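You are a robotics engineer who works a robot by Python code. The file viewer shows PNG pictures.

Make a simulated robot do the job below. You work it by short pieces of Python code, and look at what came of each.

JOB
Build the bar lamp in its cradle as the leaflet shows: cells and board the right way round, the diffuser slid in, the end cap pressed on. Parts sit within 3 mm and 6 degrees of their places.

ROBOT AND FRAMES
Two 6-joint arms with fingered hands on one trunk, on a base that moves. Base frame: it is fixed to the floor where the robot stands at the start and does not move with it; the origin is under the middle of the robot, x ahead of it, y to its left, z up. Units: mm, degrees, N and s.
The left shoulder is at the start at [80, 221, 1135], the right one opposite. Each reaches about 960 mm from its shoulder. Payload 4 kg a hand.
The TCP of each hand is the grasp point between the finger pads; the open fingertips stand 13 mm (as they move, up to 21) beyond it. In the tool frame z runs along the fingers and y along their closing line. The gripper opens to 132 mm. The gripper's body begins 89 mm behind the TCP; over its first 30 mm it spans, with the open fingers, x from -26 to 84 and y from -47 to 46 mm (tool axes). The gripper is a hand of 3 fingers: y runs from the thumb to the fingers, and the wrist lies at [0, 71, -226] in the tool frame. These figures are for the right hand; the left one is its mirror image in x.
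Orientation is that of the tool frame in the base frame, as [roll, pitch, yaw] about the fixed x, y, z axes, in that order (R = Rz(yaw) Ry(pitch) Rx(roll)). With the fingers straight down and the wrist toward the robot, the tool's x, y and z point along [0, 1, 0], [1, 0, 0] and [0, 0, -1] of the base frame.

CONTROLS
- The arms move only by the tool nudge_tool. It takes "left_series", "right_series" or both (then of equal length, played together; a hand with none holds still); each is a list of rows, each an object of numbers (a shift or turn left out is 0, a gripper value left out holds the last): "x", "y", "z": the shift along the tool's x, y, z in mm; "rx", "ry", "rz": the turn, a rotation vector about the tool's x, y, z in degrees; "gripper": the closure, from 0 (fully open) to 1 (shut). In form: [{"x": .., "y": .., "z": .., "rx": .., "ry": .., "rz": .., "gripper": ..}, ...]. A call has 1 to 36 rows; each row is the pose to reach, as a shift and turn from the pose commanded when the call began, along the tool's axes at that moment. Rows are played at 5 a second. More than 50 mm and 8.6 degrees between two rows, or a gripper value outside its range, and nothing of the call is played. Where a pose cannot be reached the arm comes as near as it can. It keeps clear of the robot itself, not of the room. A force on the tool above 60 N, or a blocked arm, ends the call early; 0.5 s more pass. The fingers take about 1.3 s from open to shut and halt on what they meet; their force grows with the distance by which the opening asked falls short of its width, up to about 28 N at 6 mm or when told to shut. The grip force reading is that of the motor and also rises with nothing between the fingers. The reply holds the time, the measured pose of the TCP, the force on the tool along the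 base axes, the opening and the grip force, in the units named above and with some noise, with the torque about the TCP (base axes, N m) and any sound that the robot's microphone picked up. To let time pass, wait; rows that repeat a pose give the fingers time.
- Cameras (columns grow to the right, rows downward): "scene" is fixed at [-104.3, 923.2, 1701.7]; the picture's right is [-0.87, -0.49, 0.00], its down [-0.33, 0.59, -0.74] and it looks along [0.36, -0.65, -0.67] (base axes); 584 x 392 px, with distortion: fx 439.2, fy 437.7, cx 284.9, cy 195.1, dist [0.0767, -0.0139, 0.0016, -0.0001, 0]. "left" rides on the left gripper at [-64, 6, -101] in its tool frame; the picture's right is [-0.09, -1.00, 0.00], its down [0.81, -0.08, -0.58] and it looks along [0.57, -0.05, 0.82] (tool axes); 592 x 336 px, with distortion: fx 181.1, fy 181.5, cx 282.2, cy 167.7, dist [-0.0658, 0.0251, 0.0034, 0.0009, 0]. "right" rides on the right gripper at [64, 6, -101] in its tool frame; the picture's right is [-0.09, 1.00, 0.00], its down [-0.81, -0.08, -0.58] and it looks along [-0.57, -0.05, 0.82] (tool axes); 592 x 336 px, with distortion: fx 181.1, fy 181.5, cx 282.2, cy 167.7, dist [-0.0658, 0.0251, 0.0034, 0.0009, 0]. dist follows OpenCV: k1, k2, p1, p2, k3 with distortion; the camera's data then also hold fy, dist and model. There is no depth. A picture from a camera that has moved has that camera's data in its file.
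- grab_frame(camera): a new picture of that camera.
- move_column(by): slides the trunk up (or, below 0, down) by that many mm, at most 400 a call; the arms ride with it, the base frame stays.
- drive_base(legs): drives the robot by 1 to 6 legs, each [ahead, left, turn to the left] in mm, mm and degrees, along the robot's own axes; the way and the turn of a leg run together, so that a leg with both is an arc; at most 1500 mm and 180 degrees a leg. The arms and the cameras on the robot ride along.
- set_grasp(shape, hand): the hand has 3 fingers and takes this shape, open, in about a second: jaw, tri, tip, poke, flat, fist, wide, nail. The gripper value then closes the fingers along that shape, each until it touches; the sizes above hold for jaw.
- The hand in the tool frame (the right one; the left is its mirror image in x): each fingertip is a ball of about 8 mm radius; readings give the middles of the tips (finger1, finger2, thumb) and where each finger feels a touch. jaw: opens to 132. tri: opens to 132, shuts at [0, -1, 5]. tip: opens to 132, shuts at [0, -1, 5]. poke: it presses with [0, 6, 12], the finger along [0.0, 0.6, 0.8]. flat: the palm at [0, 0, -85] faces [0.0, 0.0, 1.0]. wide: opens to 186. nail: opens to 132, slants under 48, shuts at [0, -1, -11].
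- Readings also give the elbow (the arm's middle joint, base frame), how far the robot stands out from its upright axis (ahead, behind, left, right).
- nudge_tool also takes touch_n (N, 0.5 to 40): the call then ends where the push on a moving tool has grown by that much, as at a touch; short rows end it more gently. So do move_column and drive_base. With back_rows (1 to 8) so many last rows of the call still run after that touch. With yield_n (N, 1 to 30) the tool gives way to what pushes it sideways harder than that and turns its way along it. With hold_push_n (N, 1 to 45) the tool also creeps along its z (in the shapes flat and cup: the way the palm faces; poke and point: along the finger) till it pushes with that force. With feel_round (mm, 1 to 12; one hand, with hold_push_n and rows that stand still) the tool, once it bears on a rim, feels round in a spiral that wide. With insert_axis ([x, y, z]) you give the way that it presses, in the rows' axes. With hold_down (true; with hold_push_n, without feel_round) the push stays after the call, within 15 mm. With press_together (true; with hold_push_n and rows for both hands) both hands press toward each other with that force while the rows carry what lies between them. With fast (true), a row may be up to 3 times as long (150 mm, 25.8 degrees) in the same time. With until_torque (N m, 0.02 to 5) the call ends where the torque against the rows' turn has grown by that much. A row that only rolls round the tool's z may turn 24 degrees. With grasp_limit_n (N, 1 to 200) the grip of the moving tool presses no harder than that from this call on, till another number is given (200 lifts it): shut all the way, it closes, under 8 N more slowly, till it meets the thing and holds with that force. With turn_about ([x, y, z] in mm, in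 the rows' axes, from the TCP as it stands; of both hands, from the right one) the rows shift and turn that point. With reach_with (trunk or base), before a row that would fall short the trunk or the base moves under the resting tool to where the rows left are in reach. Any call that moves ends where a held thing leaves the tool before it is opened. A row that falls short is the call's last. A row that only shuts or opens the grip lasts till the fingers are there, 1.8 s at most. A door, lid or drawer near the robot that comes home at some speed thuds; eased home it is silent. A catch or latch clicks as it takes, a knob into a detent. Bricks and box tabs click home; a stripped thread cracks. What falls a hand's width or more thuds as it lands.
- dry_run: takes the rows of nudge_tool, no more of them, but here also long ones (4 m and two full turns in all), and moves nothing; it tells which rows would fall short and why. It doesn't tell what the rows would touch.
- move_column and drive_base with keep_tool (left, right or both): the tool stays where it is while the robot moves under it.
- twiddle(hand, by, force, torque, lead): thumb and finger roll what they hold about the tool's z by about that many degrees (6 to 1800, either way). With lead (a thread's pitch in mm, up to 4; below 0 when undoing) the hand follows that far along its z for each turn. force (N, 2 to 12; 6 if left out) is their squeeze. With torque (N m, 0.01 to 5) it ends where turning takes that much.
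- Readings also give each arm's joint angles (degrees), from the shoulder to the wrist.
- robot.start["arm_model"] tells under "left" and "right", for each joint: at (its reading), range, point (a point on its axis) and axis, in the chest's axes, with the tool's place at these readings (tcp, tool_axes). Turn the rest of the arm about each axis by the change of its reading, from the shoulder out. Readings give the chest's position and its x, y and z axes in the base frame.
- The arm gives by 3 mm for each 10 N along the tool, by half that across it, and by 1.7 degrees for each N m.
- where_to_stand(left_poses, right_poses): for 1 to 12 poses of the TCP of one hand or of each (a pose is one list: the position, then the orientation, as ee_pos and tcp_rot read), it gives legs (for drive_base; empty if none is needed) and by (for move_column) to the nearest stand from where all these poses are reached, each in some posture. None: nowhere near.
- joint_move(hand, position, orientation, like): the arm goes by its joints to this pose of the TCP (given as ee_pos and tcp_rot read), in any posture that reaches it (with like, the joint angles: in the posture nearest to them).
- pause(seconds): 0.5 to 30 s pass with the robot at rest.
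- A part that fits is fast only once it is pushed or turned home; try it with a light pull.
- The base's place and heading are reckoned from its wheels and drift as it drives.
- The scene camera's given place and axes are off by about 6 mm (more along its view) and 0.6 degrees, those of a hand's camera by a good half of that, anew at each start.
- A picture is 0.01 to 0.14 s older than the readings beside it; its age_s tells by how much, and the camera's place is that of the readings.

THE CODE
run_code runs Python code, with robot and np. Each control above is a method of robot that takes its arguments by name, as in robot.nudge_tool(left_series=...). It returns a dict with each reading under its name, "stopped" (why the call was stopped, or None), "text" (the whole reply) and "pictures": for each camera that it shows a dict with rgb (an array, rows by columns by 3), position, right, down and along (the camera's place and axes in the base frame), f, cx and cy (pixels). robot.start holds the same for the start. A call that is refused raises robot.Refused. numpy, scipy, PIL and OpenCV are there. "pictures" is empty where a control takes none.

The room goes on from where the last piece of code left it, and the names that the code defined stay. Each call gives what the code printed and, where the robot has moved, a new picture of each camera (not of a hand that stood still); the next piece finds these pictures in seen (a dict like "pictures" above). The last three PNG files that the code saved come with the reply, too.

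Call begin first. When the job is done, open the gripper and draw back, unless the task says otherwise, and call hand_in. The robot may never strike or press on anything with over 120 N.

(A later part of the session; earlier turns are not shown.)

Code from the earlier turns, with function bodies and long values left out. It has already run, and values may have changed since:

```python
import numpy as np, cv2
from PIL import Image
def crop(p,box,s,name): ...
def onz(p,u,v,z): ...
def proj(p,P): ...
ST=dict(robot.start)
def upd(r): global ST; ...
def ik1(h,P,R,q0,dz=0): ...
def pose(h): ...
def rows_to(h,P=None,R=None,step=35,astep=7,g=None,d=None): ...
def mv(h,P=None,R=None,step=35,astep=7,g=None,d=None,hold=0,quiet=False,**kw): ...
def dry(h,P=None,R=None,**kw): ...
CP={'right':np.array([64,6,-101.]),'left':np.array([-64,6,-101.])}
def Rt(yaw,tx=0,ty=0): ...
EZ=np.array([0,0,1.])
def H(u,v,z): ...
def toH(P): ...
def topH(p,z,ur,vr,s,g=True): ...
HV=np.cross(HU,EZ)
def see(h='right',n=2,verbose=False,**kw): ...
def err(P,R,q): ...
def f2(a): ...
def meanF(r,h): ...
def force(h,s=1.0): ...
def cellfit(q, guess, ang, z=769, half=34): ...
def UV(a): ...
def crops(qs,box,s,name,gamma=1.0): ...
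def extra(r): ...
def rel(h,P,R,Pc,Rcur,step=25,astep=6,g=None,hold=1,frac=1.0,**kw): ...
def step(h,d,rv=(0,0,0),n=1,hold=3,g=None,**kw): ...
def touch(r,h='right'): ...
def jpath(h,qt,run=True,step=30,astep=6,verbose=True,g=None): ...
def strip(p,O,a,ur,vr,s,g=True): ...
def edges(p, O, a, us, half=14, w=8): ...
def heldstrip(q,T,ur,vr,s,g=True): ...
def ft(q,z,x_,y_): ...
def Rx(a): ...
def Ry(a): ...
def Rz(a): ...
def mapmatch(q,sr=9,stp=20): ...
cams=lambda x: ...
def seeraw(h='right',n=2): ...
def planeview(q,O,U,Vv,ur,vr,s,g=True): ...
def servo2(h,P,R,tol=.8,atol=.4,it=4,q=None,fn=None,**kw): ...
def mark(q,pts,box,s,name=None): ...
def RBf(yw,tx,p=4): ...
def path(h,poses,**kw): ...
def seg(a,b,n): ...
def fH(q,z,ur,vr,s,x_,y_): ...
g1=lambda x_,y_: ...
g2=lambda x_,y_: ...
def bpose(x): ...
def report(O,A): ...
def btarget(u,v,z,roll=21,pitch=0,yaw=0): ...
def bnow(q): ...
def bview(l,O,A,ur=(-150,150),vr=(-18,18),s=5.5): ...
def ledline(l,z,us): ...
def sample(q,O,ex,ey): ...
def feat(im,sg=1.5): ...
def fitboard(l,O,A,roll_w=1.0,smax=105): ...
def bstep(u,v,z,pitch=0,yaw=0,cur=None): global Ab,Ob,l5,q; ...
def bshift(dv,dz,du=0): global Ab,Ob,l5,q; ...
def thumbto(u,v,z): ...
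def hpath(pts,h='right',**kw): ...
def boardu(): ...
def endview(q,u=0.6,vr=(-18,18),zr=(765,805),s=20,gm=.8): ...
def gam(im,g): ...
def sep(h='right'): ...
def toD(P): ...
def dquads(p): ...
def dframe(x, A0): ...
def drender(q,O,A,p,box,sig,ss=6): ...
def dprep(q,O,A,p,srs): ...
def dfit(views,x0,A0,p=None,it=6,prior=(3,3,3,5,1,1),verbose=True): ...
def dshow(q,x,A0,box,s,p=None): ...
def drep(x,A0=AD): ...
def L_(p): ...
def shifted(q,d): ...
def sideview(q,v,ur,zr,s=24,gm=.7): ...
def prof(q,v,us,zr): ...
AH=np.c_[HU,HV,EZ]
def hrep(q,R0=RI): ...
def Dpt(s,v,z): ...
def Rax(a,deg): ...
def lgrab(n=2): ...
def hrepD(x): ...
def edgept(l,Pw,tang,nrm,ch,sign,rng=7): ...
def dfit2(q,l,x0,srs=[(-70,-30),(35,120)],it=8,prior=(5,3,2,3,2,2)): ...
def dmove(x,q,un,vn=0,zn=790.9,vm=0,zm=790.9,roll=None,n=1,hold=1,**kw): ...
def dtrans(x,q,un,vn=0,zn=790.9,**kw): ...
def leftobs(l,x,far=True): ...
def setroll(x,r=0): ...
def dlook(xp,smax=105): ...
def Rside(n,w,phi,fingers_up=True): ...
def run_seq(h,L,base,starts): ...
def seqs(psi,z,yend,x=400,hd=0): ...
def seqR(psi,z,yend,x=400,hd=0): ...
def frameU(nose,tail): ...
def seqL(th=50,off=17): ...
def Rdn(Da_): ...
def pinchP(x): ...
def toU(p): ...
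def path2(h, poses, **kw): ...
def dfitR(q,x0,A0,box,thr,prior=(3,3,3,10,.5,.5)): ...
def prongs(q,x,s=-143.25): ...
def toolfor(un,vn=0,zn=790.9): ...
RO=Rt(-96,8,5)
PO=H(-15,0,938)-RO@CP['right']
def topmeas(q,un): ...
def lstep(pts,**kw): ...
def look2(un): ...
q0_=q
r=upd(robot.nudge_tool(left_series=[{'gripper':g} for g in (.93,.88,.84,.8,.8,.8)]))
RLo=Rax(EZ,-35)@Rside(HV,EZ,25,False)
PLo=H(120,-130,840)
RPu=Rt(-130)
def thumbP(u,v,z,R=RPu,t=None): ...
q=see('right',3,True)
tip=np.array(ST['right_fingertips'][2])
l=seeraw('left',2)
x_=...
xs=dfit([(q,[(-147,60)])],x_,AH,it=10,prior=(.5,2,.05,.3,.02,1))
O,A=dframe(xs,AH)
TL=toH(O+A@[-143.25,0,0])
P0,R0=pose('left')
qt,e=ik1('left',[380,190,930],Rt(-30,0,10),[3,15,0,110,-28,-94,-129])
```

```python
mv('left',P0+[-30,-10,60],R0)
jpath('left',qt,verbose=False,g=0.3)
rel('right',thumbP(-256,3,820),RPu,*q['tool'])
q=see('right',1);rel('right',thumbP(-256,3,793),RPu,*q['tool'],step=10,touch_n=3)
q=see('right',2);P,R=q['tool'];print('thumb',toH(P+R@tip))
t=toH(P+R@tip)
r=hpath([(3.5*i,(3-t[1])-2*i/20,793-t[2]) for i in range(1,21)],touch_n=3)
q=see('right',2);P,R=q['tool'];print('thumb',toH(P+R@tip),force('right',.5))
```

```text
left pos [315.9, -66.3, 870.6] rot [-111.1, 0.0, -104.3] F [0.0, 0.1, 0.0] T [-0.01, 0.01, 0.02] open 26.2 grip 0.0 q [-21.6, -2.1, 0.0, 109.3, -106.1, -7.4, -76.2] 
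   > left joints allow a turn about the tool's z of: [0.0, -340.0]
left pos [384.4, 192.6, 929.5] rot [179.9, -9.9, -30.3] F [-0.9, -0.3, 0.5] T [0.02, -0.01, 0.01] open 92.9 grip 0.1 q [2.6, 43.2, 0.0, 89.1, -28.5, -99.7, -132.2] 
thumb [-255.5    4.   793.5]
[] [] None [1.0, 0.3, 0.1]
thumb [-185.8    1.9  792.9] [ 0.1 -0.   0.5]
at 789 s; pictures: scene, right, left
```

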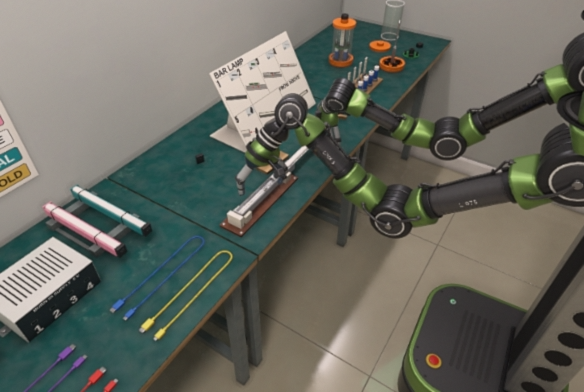

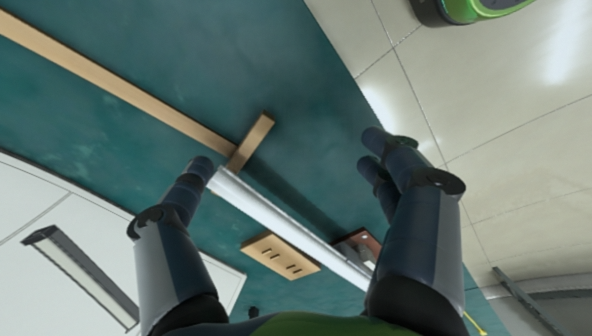

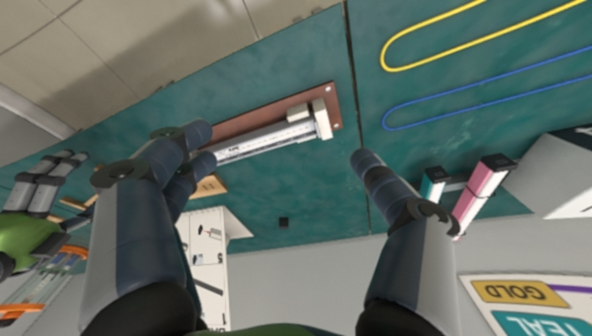

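```python
Rl_=Rt(-8,0,5);Pl_=H(255,-15,880)
rr=robot.dry_run(left_series=rows_to('left',Pl_,Rl_));print(rr['text'])
if 'every row' in rr['text']: mv('left',Pl_,Rl_,g=0.0)
for k in range(2):
    t=toH(q['tool'][0]+q['tool'][1]@tip);vt=(0.6,0)[k]
    r=hpath([(3.7*i,(vt-t[1])*min(1,i/10),(794-t[2])*min(1,i/10)) for i in range(1,21)],touch_n=3)
    q=see('right',2);P,R=q['tool'];print('thumb',toH(P+R@tip),force('right',.5))
    if r['stopped']: break
l=see('left',3,True)
Image.fromarray(topH(l,795,(120,320),(-30,30),6)).save('/tmp/a.png')
```

```text
every row is in reach
left fingertips at the last pose, as now bent (base frame): [[423.0, 120.0, 874.0], [447.0, 117.0, 875.0], [450.0, 227.0, 876.0]]
left pos [442.0, 172.5, 879.1] rot [-179.9, -4.8, -7.9] F [0.1, 0.6, -0.4] T [0.03, 0.02, 0.03] open 130.9 grip 0.0 q [-1.7, 55.2, 0.0, 56.5, -39.9, -99.0, -105.1] 
   > left joints allow a turn about the tool's z of: [70.0, -40.0]
["stopped in row 15 (right hand): the force on the tool changed by as much as was asked; the commanded pose now lies on the row's line, as far along as the tool got"] ['right_touch: [-, -, [-5.9, -58.7, -2.7]]'] None [-0.8, -2.8, 0.3]
thumb [-138.8   -1.2  792.6] [ 0.3 -2.7  0.1]
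loc n 270 med 0.14 dpos [0.23, 0.93, 0.39] drot [-0.09, 0.04, -0.06]
at 795 s; pictures: scene, right, left, a.png
```

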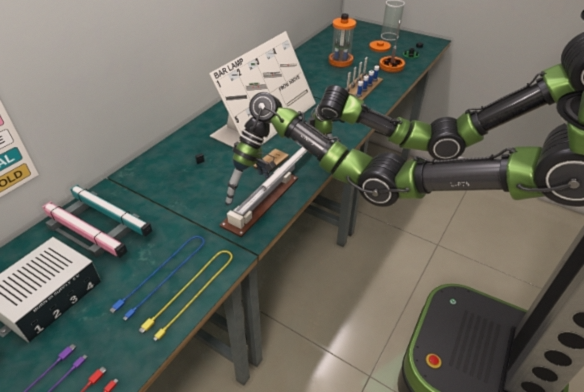

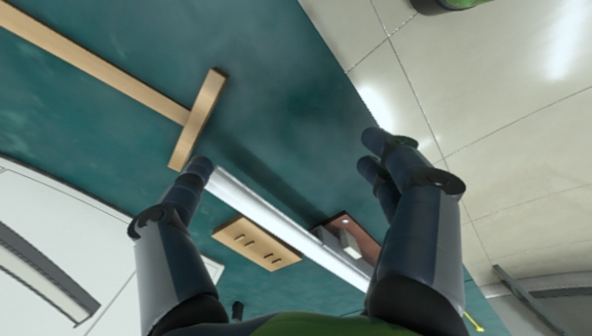

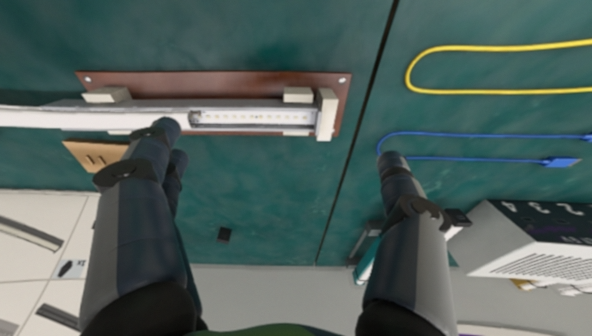

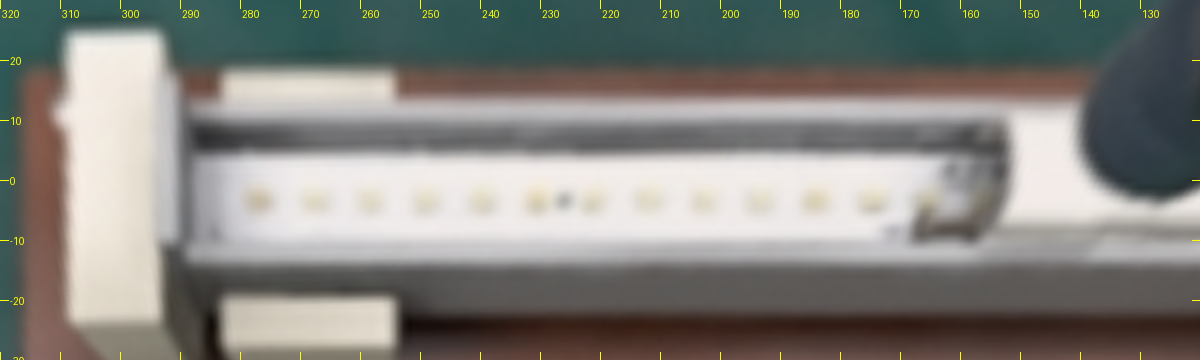

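```python
hpath([(-3,0,0),(-3,0,0)])
for Rl_,C in [(Rt(-8,0,0),H(200,-25,925)),(Rt(-30,0,10),H(205,-20,925))]:
    Pl_=C-Rl_@CP['left'];print(toH(Pl_),robot.dry_run(left_series=rows_to('left',Pl_,Rl_))['text'])
```

```text
[] ['right_touch: [-, -, [-7.3, -56.6, -1.4]]'] None [-0.7, -0.1, 0.2]
[201.1  39.3 824. ] left hand would fall short: row 2, 3 (row 2: the arm is stretched; short by 4.0 mm and 0.0 degrees; no clear posture reaches the last pose from here; it does with the base 100.0 mm ahead and 0.0 to the left; it does with the tool turned by [-4.0, -30.0, 0.0] degrees about the base axes; with reach_with the robot looks for a place from which the rows are in reach)
left fingertips at the last pose, as now bent (base frame): [[472.0, 44.0, 819.0], [495.0, 40.0, 820.0], [505.0, 190.0, 820.0]]
[174.6  54.8 836.6] every row is in reach
left fingertips at the last pose, as now bent (base frame): [[461.0, 29.0, 830.0], [482.0, 17.0, 834.0], [546.0, 152.0, 833.0]]
at 796 s; pictures: scene
```

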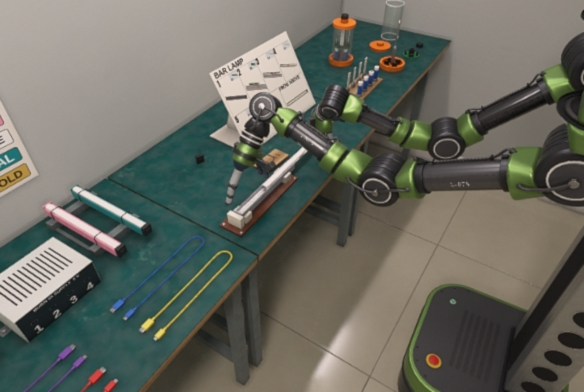

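```python
Rl_=Rt(-30,0,10);Pl_=H(205,-15,915)-Rl_@CP['left']
mv('left',Pl_,Rl_,step=20,touch_n=4)
l=see('left',5,True)
Image.fromarray(topH(l,791,(135,190),(-18,18),20)).save('/tmp/a.png')
pt=proj(l,H(160,0,791))[0];print(pt);crop(l,(int(pt[0]-35),int(pt[1]-28),int(pt[0]+35),int(pt[1]+28)),14,'/tmp/b.png')
```

```text
left pos [514.4, 88.6, 826.8] rot [179.8, -10.1, -30.1] F [0.2, 0.0, -0.1] T [0.0, 0.02, 0.02] open 130.9 grip 0.1 q [-6.3, 63.7, 0.0, 30.4, -34.4, -70.8, -104.9] 
   > left joints allow a turn about the tool's z of: [50.0, 0.0]
loc n 191 med 0.1 dpos [0.16, 1.34, 0.0] drot [-0.03, 0.07, -0.08]
[223.4  50.9]
at 801 s; pictures: scene, left, a.png, b.png
```

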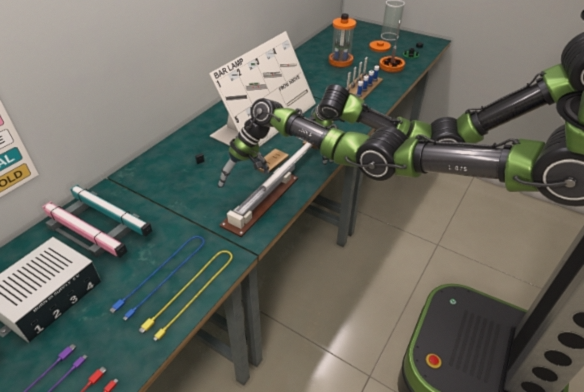

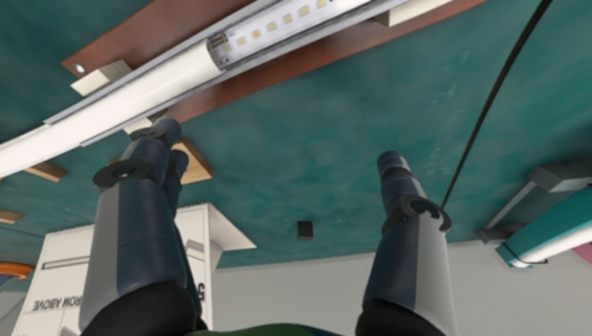

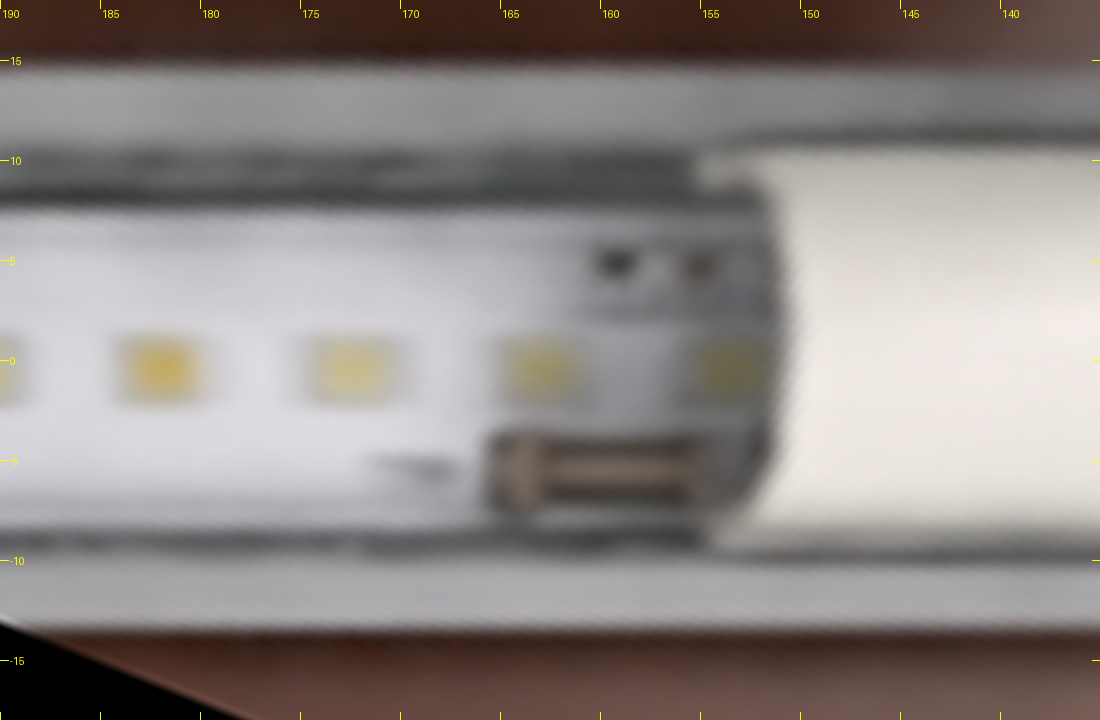

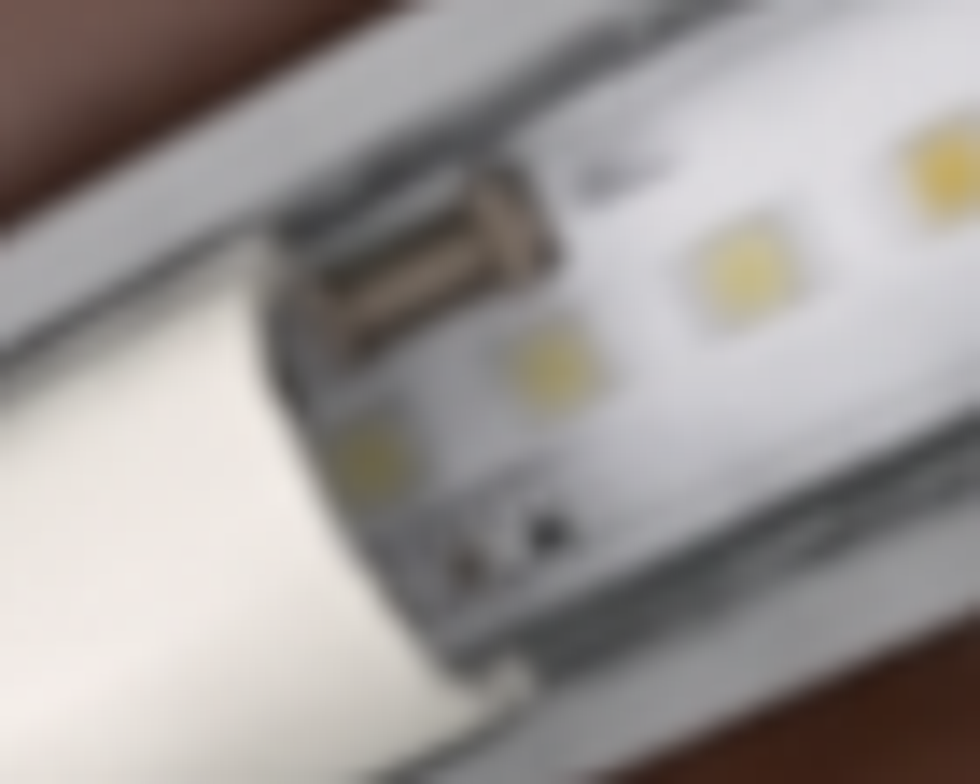

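```python
lB=l
def thumb(): 
    global q
    q=see('right',2);P,R=q['tool'];t=toH(P+R@np.array(ST['right_fingertips'][2]));print('thumb',t.round(1));return t
t=thumb()
hpath([(-4,0,0),(-4,-12,0),(-4,-24-t[1],791.5-t[2]),(10,-24-t[1],791.5-t[2]),(24,-24-t[1],791.5-t[2]),(24,-24-t[1],791.5-t[2])],touch_n=3)
t=thumb()
n=int(np.ceil((-17.2-t[1])/.7));hpath([(0,(-17.2-t[1])*i/n,0) for i in range(1,n+1)]+[(0,-17.2-t[1],0)],touch_n=1.5)
t=thumb();print(force('right',.5),ST['right_touch'])
l=see('left',4)
Image.fromarray(np.vstack([topH(lB,791,(140,180),(-16,16),15),topH(l,791,(140,180),(-16,16),15)])).save('/tmp/a.png')
```

```text
thumb [-140.8   -1.   795.1]
[] [] None [-0.1, 0.2, -0.7]
thumb [-119.2  -24.   792. ]
["stopped in row 10 (right hand): the force on the tool changed by as much as was asked; the commanded pose now lies on the row's line, as far along as the tool got"] ['right_touch: [-, -, [-5.7, -70.1, 4.5]]'] None [-1.7, -0.5, 1.3]
thumb [-117.7  -18.8  791. ]
[-1.4  0.4  0. ] [None, None, [-5.0, -70.0, 4.0]]
at 807 s; pictures: scene, right, a.png
```

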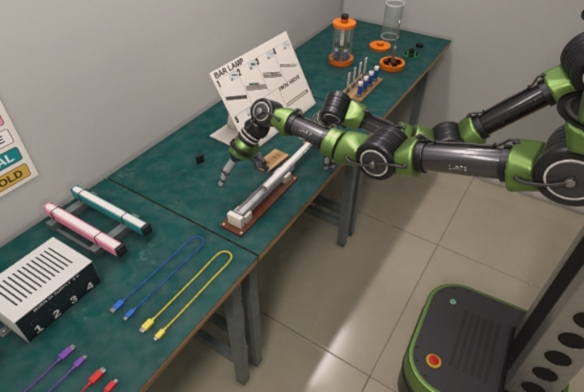

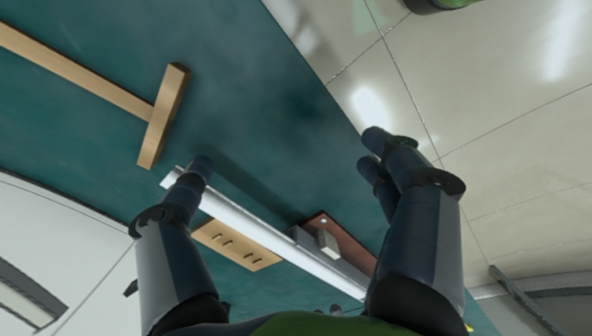

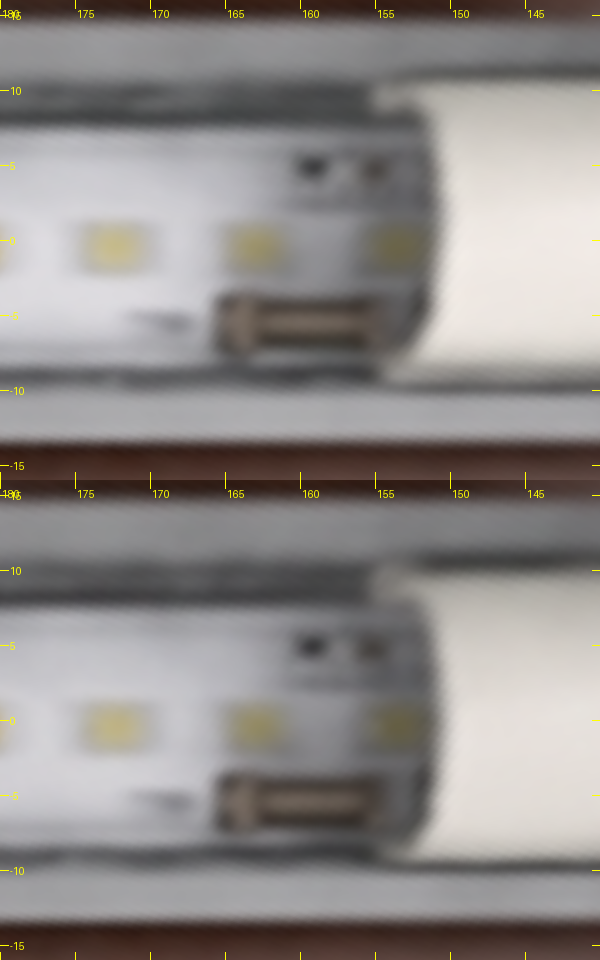

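```python
hpath([(0,-5,0),(-13,-5,1),(-26,-5,2.5),(-26,8,2.5),(-26,20.5,2.5),(-26,20.5,2.5)],touch_n=3)
t=thumb()
hpath([(1.2*i,(1.8-t[1])*min(1,i/2),(793.5-t[2])*min(1,i/2)) for i in range(1,21)],touch_n=2.5)
t=thumb();print(force('right',.5))
l=see('left',4)
Image.fromarray(np.vstack([topH(lB,791,(140,190),(-16,16),15),topH(l,791,(140,190),(-16,16),15)])).save('/tmp/a.png')
```

```text
[] [] None [-0.5, -0.1, 1.0]
thumb [-145.1    1.2  793.8]
[] [] None [-0.2, -0.9, -0.1]
thumb [-119.5    1.6  792.9]
[-0.   0.2  0.1]
at 815 s; pictures: scene, right, a.png
```

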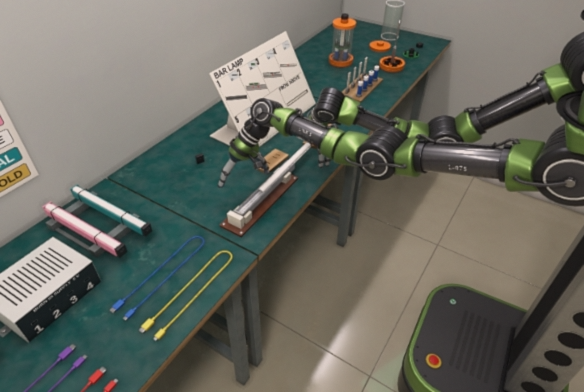

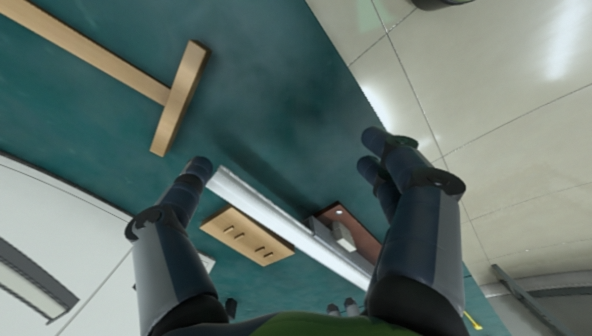

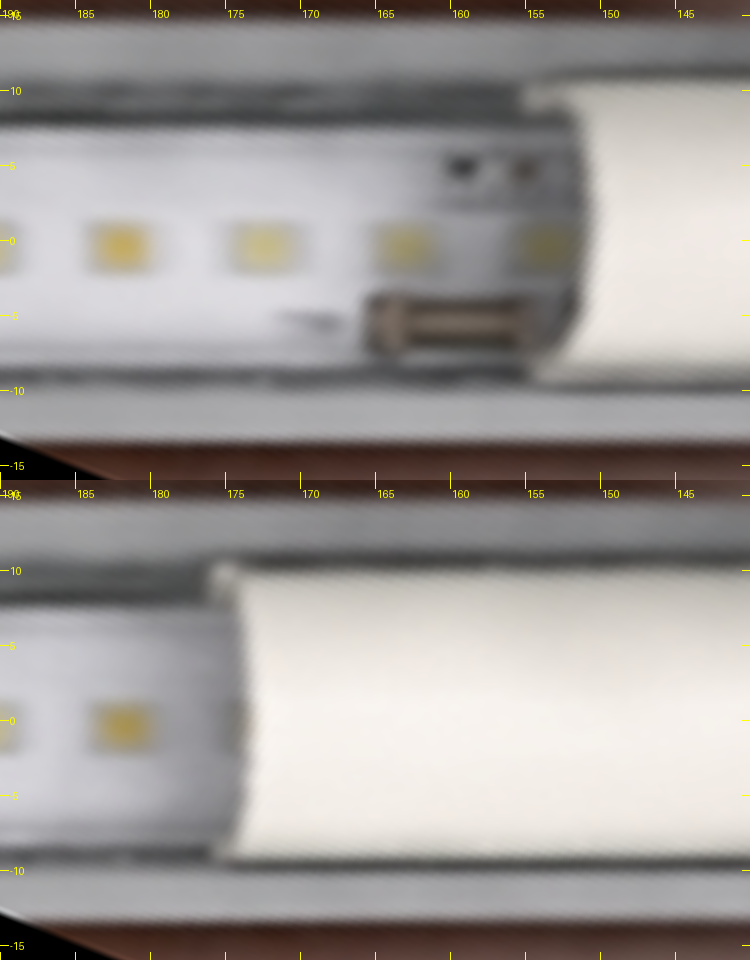

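```python
Rl_=Rt(-12,0,8);Pl_=H(290,-45,925)-Rl_@CP['left'];print(toH(Pl_))
mv('left',pose('left')[0]+[-20,10,40],pose('left')[1])
rr=robot.dry_run(left_series=rows_to('left',Pl_,Rl_));print(rr['text'])
if 'every row' in rr['text']: mv('left',Pl_,Rl_)
else: mv('left',H(255,-15,880),Rt(-8,0,5))
for k,(ue,vt) in enumerate([(-66,.5),(-14,0)]):
    n=16;r=hpath([((ue-t[0])*i/n,(vt-t[1])*min(1,i/8),(794.5-t[2])*min(1,i/8)) for i in range(1,n+1)],touch_n=2.5)
    t=thumb()
    if r['stopped']: break
l=see('left',3,True)
Image.fromarray(topH(l,797,(230,320),(-30,30),10)).save('/tmp/a.png')
```

```text
[284.6  32.5 833.9]
left pos [493.1, 98.3, 867.9] rot [179.9, -10.1, -30.1] F [-0.3, 0.2, 0.2] T [0.02, -0.01, -0.01] open 130.9 grip 0.1 q [-5.7, 57.3, 0.0, 49.8, -32.5, -81.5, -112.8] 
   > left joints allow a turn about the tool's z of: [50.0, -30.0]
every row is in reach
left fingertips at the last pose, as now bent (base frame): [[466.0, 129.0, 827.0], [489.0, 124.0, 830.0], [508.0, 273.0, 829.0]]
left pos [493.4, 197.8, 834.2] rot [179.7, -8.2, -12.0] F [-0.8, 0.0, -0.3] T [-0.01, -0.03, -0.02] open 130.9 grip 0.1 q [0.9, 62.7, 0.0, 33.9, -37.6, -80.8, -98.5] 
   > left joints allow a turn about the tool's z of: [60.0, -10.0]
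[] [] None [0.5, 0.0, 0.4]
thumb [-67.5  -0.5 793.8]
[] [] None [-0.2, -0.1, 0.1]
thumb [-12.9   0.5 795.5]
loc n 133 med 0.11 dpos [-0.76, 1.22, 0.85] drot [-0.02, 0.06, -0.09]
at 826 s; pictures: scene, right, left, a.png
```

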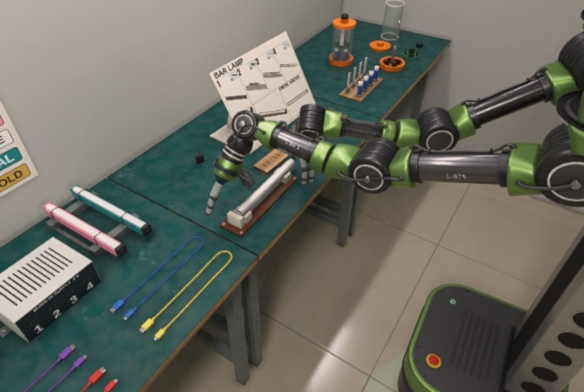

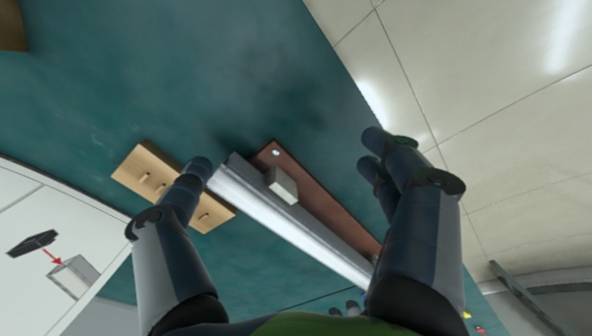

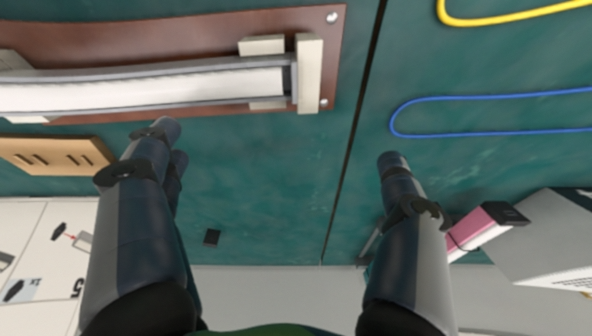

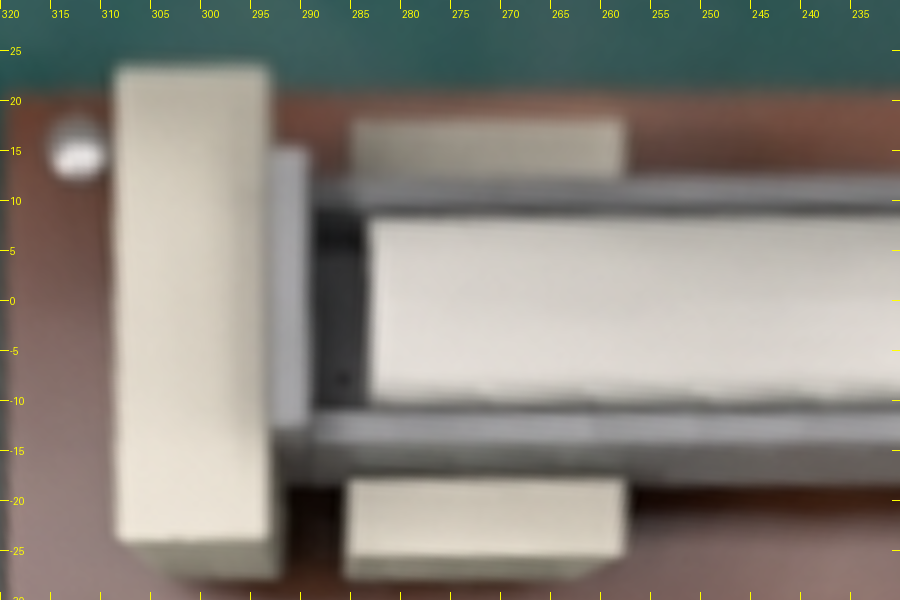

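```python
hpath([(-2.5,0,0),(-2.5,0,5.5),(-2.5,0,5.5)])
t=thumb()
r=hpath([(1.0*i,-t[1]*min(1,i/2),(800.8-t[2])*min(1,i/2)) for i in range(1,13)],touch_n=2)
t=thumb();print(force('right',.5))
hpath([(-4,0,0),(-15,0,5),(-20,0,30),(-20,0,55)])
l=see('left',3,True);q=see('right',3,True)
Image.fromarray(topH(l,800,(260,320),(-22,22),12)).save('/tmp/a.png');Image.fromarray(topH(q,795,(-15,45),(-22,22),12)).save('/tmp/b.png')
```

```text
[] [] None [-0.3, 0.2, 0.4]
thumb [-15.2   0.2 800.1]
[] ['right_touch: [-, -, [-5.7, -57.6, 5.0]]'] None [-0.6, -1.9, -0.2]
thumb [ -6.2   2.5 800.7]
[-0.5 -2.3  0.1]
[] [] None [0.6, 0.0, 0.1]
loc n 130 med 0.12 dpos [-0.81, 1.26, 1.06] drot [-0.02, 0.07, -0.09]
loc n 146 med 0.18 dpos [1.52, -0.0, -0.1] drot [-0.05, 0.02, -0.09]
at 831 s; pictures: scene, right, a.png, b.png
```

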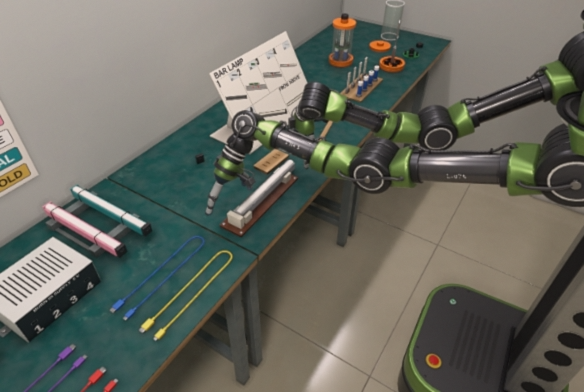

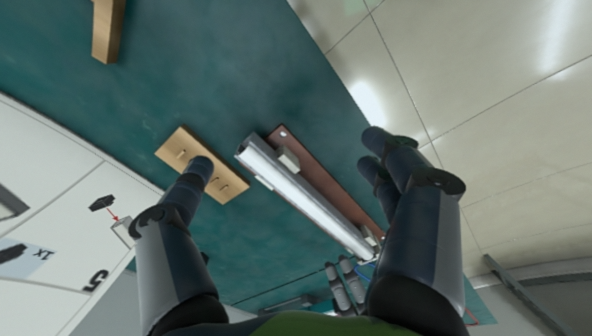

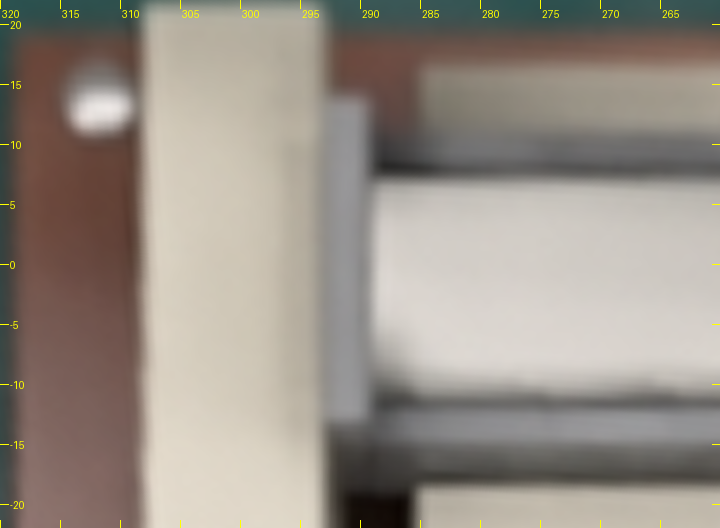

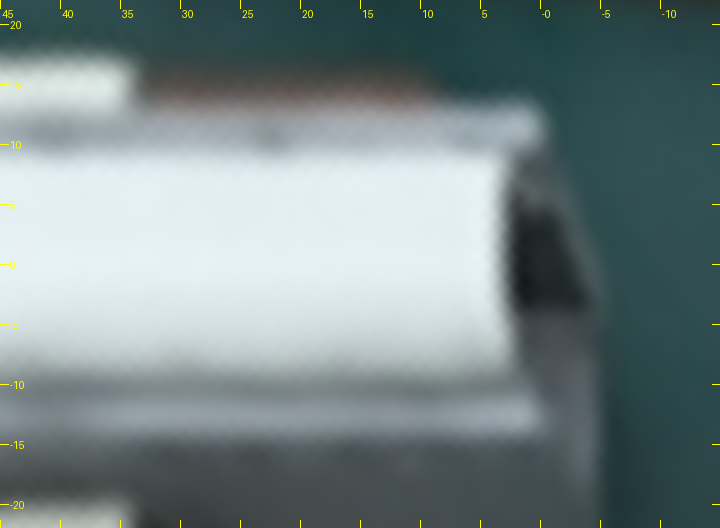

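```python
mv('left',[440,220,900],Rt(-15,0,10));mv('right',[380,-150,900],Rt(-130))
r=upd(robot.move_column(by=120));print(extra(r),ST['chest position'])
for h,P,R in [('left',[190,200,960],Rt(-20,0,15)),('right',[170,-250,960],Rt(-125))]:
    rr=robot.dry_run(**{h+'_series':rows_to(h,P,R)});print(rr['text'].split('\n')[0])
    if 'every row' in rr['text']: mv(h,P,R)
print(ST['left_elbow'],ST['right_elbow'],ST['stands out'])
```

```text
left pos [442.5, 221.9, 901.1] rot [180.0, -9.8, -14.9] F [0.5, -0.1, 0.4] T [-0.02, 0.0, 0.0] open 130.9 grip 0.1 q [3.5, 51.3, 0.0, 67.9, -34.9, -94.6, -115.0] 
   > left joints allow a turn about the tool's z of: [60.0, -50.0]
right pos [378.2, -148.1, 899.2] rot [-179.8, 0.2, -129.8] F [-0.2, 1.0, 0.4] T [0.03, 0.0, 0.01] open 106.8 grip 0.1 q [-20.4, 47.5, 0.0, 75.5, -34.2, -98.1, -132.6] 
   > right joints allow a turn about the tool's z of: [40.0, -40.0]
[] [-326.9, -91.1, 1318.6]
every row is in reach
left pos [191.2, 198.4, 959.6] rot [-179.8, -15.0, -20.0] F [0.2, -0.1, -0.3] T [0.02, 0.0, 0.0] open 130.9 grip 0.1 q [3.9, 9.5, 0.0, 127.6, -31.9, -103.7, -125.1] 
   > left joints allow a turn about the tool's z of: [50.0, -20.0]
every row is in reach
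right pos [168.3, -251.3, 957.6] rot [-179.8, 0.3, -125.1] F [0.2, 0.6, 0.4] T [-0.02, 0.03, -0.01] open 106.8 grip 0.1 q [-16.1, 11.9, 0.0, 125.2, -31.2, -106.2, -146.2] 
   > right joints allow a turn about the tool's z of: [20.0, -30.0]
[-151.8, 133.6, 953.3] [-143.5, -282.6, 957.7] [572.0, 290.0, 377.0, 309.0]
at 840 s; pictures: scene, right, left
```

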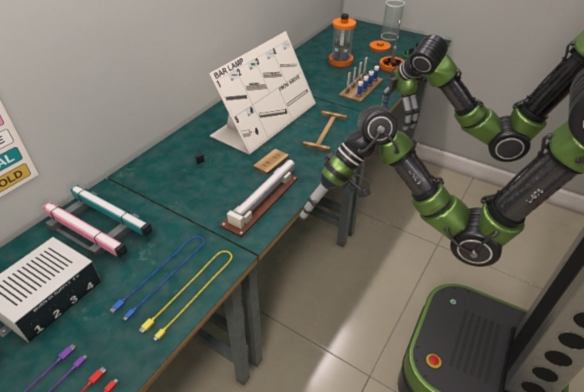

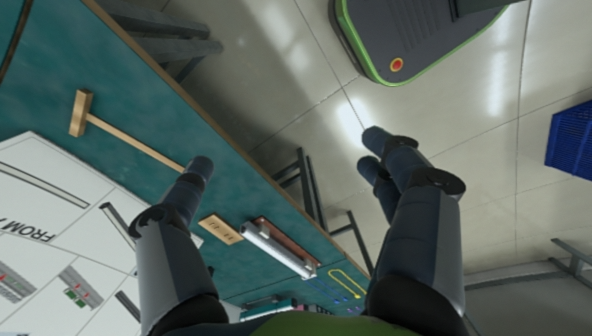

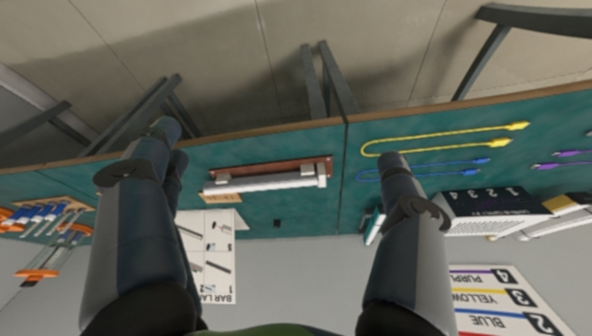

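```python
r=upd(robot.drive_base(legs=[[310,0,0]]));print(extra(r),ST['chest position'],ST['robot x, y, heading'],r['stopped'])
Rl_=Rt(-15,0,25);Pl_=np.array([670,40,870.])-Rl_@CP['left'];print(Pl_)
rr=robot.dry_run(left_series=rows_to('left',Pl_,Rl_));print(rr['text'])
if 'every row' in rr['text']: mv('left',Pl_,Rl_,g=0.5)
l=see('left',4,True);lc1=l
pt=proj(l,[750,3,765])[0];print(pt);crop(l,(int(pt[0]-50),int(pt[1]-45),int(pt[0]+50),int(pt[1]+45)),10,'/tmp/a.png')
```

```text
[] [-11.4, -92.9, 1319.0] [-14.8, -94.8, -0.3] None
[768.8  19.7 805.5]
every row is in reach
left fingertips at the last pose, as now bent (base frame): [[743.0, -49.0, 794.0], [764.0, -55.0, 804.0], [791.0, 92.0, 800.0]]
left pos [771.0, 20.2, 805.4] rot [-180.0, -24.9, -15.0] F [0.2, 0.0, 0.4] T [0.03, 0.03, -0.01] open 66.0 grip 0.0 q [-14.1, 39.5, 0.0, 49.8, -42.9, -70.1, -73.3] 
   > left joints allow a turn about the tool's z of: [70.0, -50.0]
loc n 42 med 0.12 dpos [-1.71, 0.75, -0.62] drot [0.01, 0.05, -0.07]
[255.2  94.3]
at 846 s; pictures: scene, right, left, a.png
```

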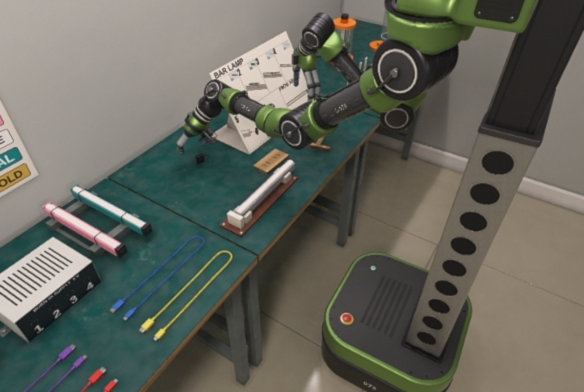

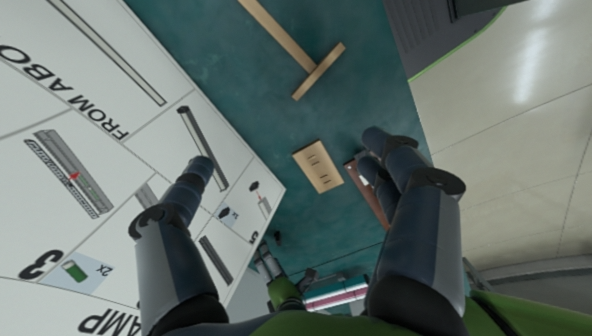

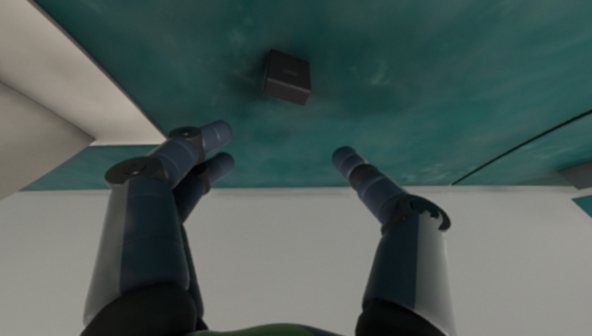

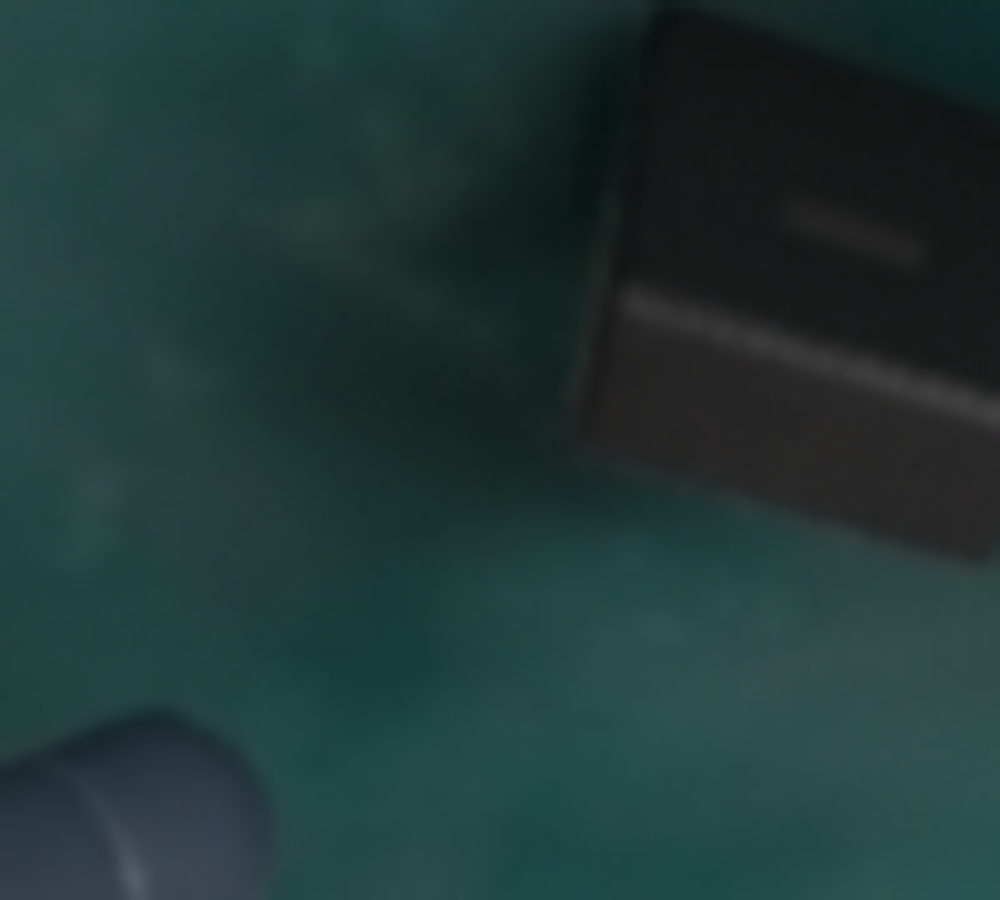

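```python
def bright(q,c,w,s,k=3.2):
    box=(int(c[0]-w),int(c[1]-w),int(c[0]+w),int(c[1]+w))
    I=Image.fromarray(q['rgb']).crop(box).resize((2*w*s,2*w*s),Image.BICUBIC);return np.clip(np.array(I)*k,0,255).astype(np.uint8),box
C0=onz(lc1,287,77,770);print(C0)
views=[lc1]
for Rl_,C in [(Rt(-30,0,0),C0+[8,5,135]),(Rt(-80,0,25),C0+[5,75,85])]:
    Pl_=C-Rl_@CP['left'];rr=robot.dry_run(left_series=rows_to('left',Pl_,Rl_));print(Pl_,rr['text'].split('\n')[0])
```

```text
[737.4  27.2 770. ]
[803.8   5.4 804. ] left hand would fall short: row 3, 4, 5 (row 3: the arm is stretched; short by 6.0 mm and 5.0 degrees; the last pose is in reach with the trunk moved by -300.0 mm; with reach_with the robot looks for a place from which the rows are in reach)
[765.8   4.1 790.5] every row is in reach
at 846 s; pictures: scene
```

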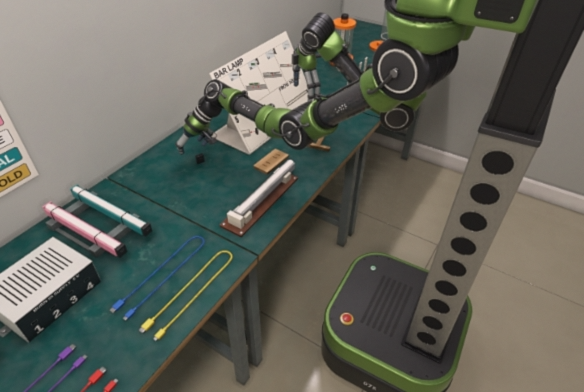

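```python
step('left',[0,0,20],n=1,hold=0)
for Rl_,C in [(Rt(-78,0,25),C0+[15,75,108]),(Rt(-78,0,5),C0+[6,0,150])]:
    Pl_=C-Rl_@CP['left'];rr=robot.dry_run(left_series=rows_to('left',Pl_,Rl_));print(Pl_,rr['text'].split('\n')[0])
    if 'every row' in rr['text']:
        mv('left',Pl_,Rl_,g=0.3,touch_n=4);views.append(see('left',6,True))
ims=[]
for v in views:
    c=proj(v,C0)[0];print(c);c=np.maximum(c,40);im,b=bright(v,c,40,6,2.8);ims.append(im);print(b)
Image.fromarray(np.hstack(ims)).save('/tmp/a.png')
Image.fromarray(bright(views[0],proj(views[0],C0)[0],36,13,3)[0]).save('/tmp/b.png')
```

```text
[779.2   5.  813.5] every row is in reach
left pos [779.0, 6.1, 813.2] rot [179.8, -24.9, -77.6] F [-0.4, -0.4, 0.0] T [-0.02, 0.02, -0.01] open 91.7 grip 0.1 q [-3.7, 42.5, 0.0, 45.8, 10.9, -43.3, -159.4] 
   > left joints allow a turn about the tool's z of: [0.0, -50.0]
loc n 38 med 0.12 dpos [0.02, 1.58, -0.64] drot [0.06, 0.02, -0.03]
[764.3 -42.5 825. ] every row is in reach
left pos [765.8, -43.5, 826.0] rot [179.8, -4.9, -78.1] F [0.2, 0.5, 0.4] T [-0.02, 0.02, 0.01] open 91.7 grip 0.0 q [-14.6, 47.7, 0.0, 41.7, -16.9, -52.2, -145.5] 
   > left joints allow a turn about the tool's z of: [10.0, -30.0]
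loc n 64 med 0.24 dpos [-0.72, 1.74, -0.77] drot [0.03, 0.03, -0.11]
[287.  77.]
(246, 37, 326, 117)
[233.3  71.1]
(193, 31, 273, 111)
[275.5  12.5]
(235, 0, 315, 80)
at 853 s; pictures: scene, left, a.png, b.png
```

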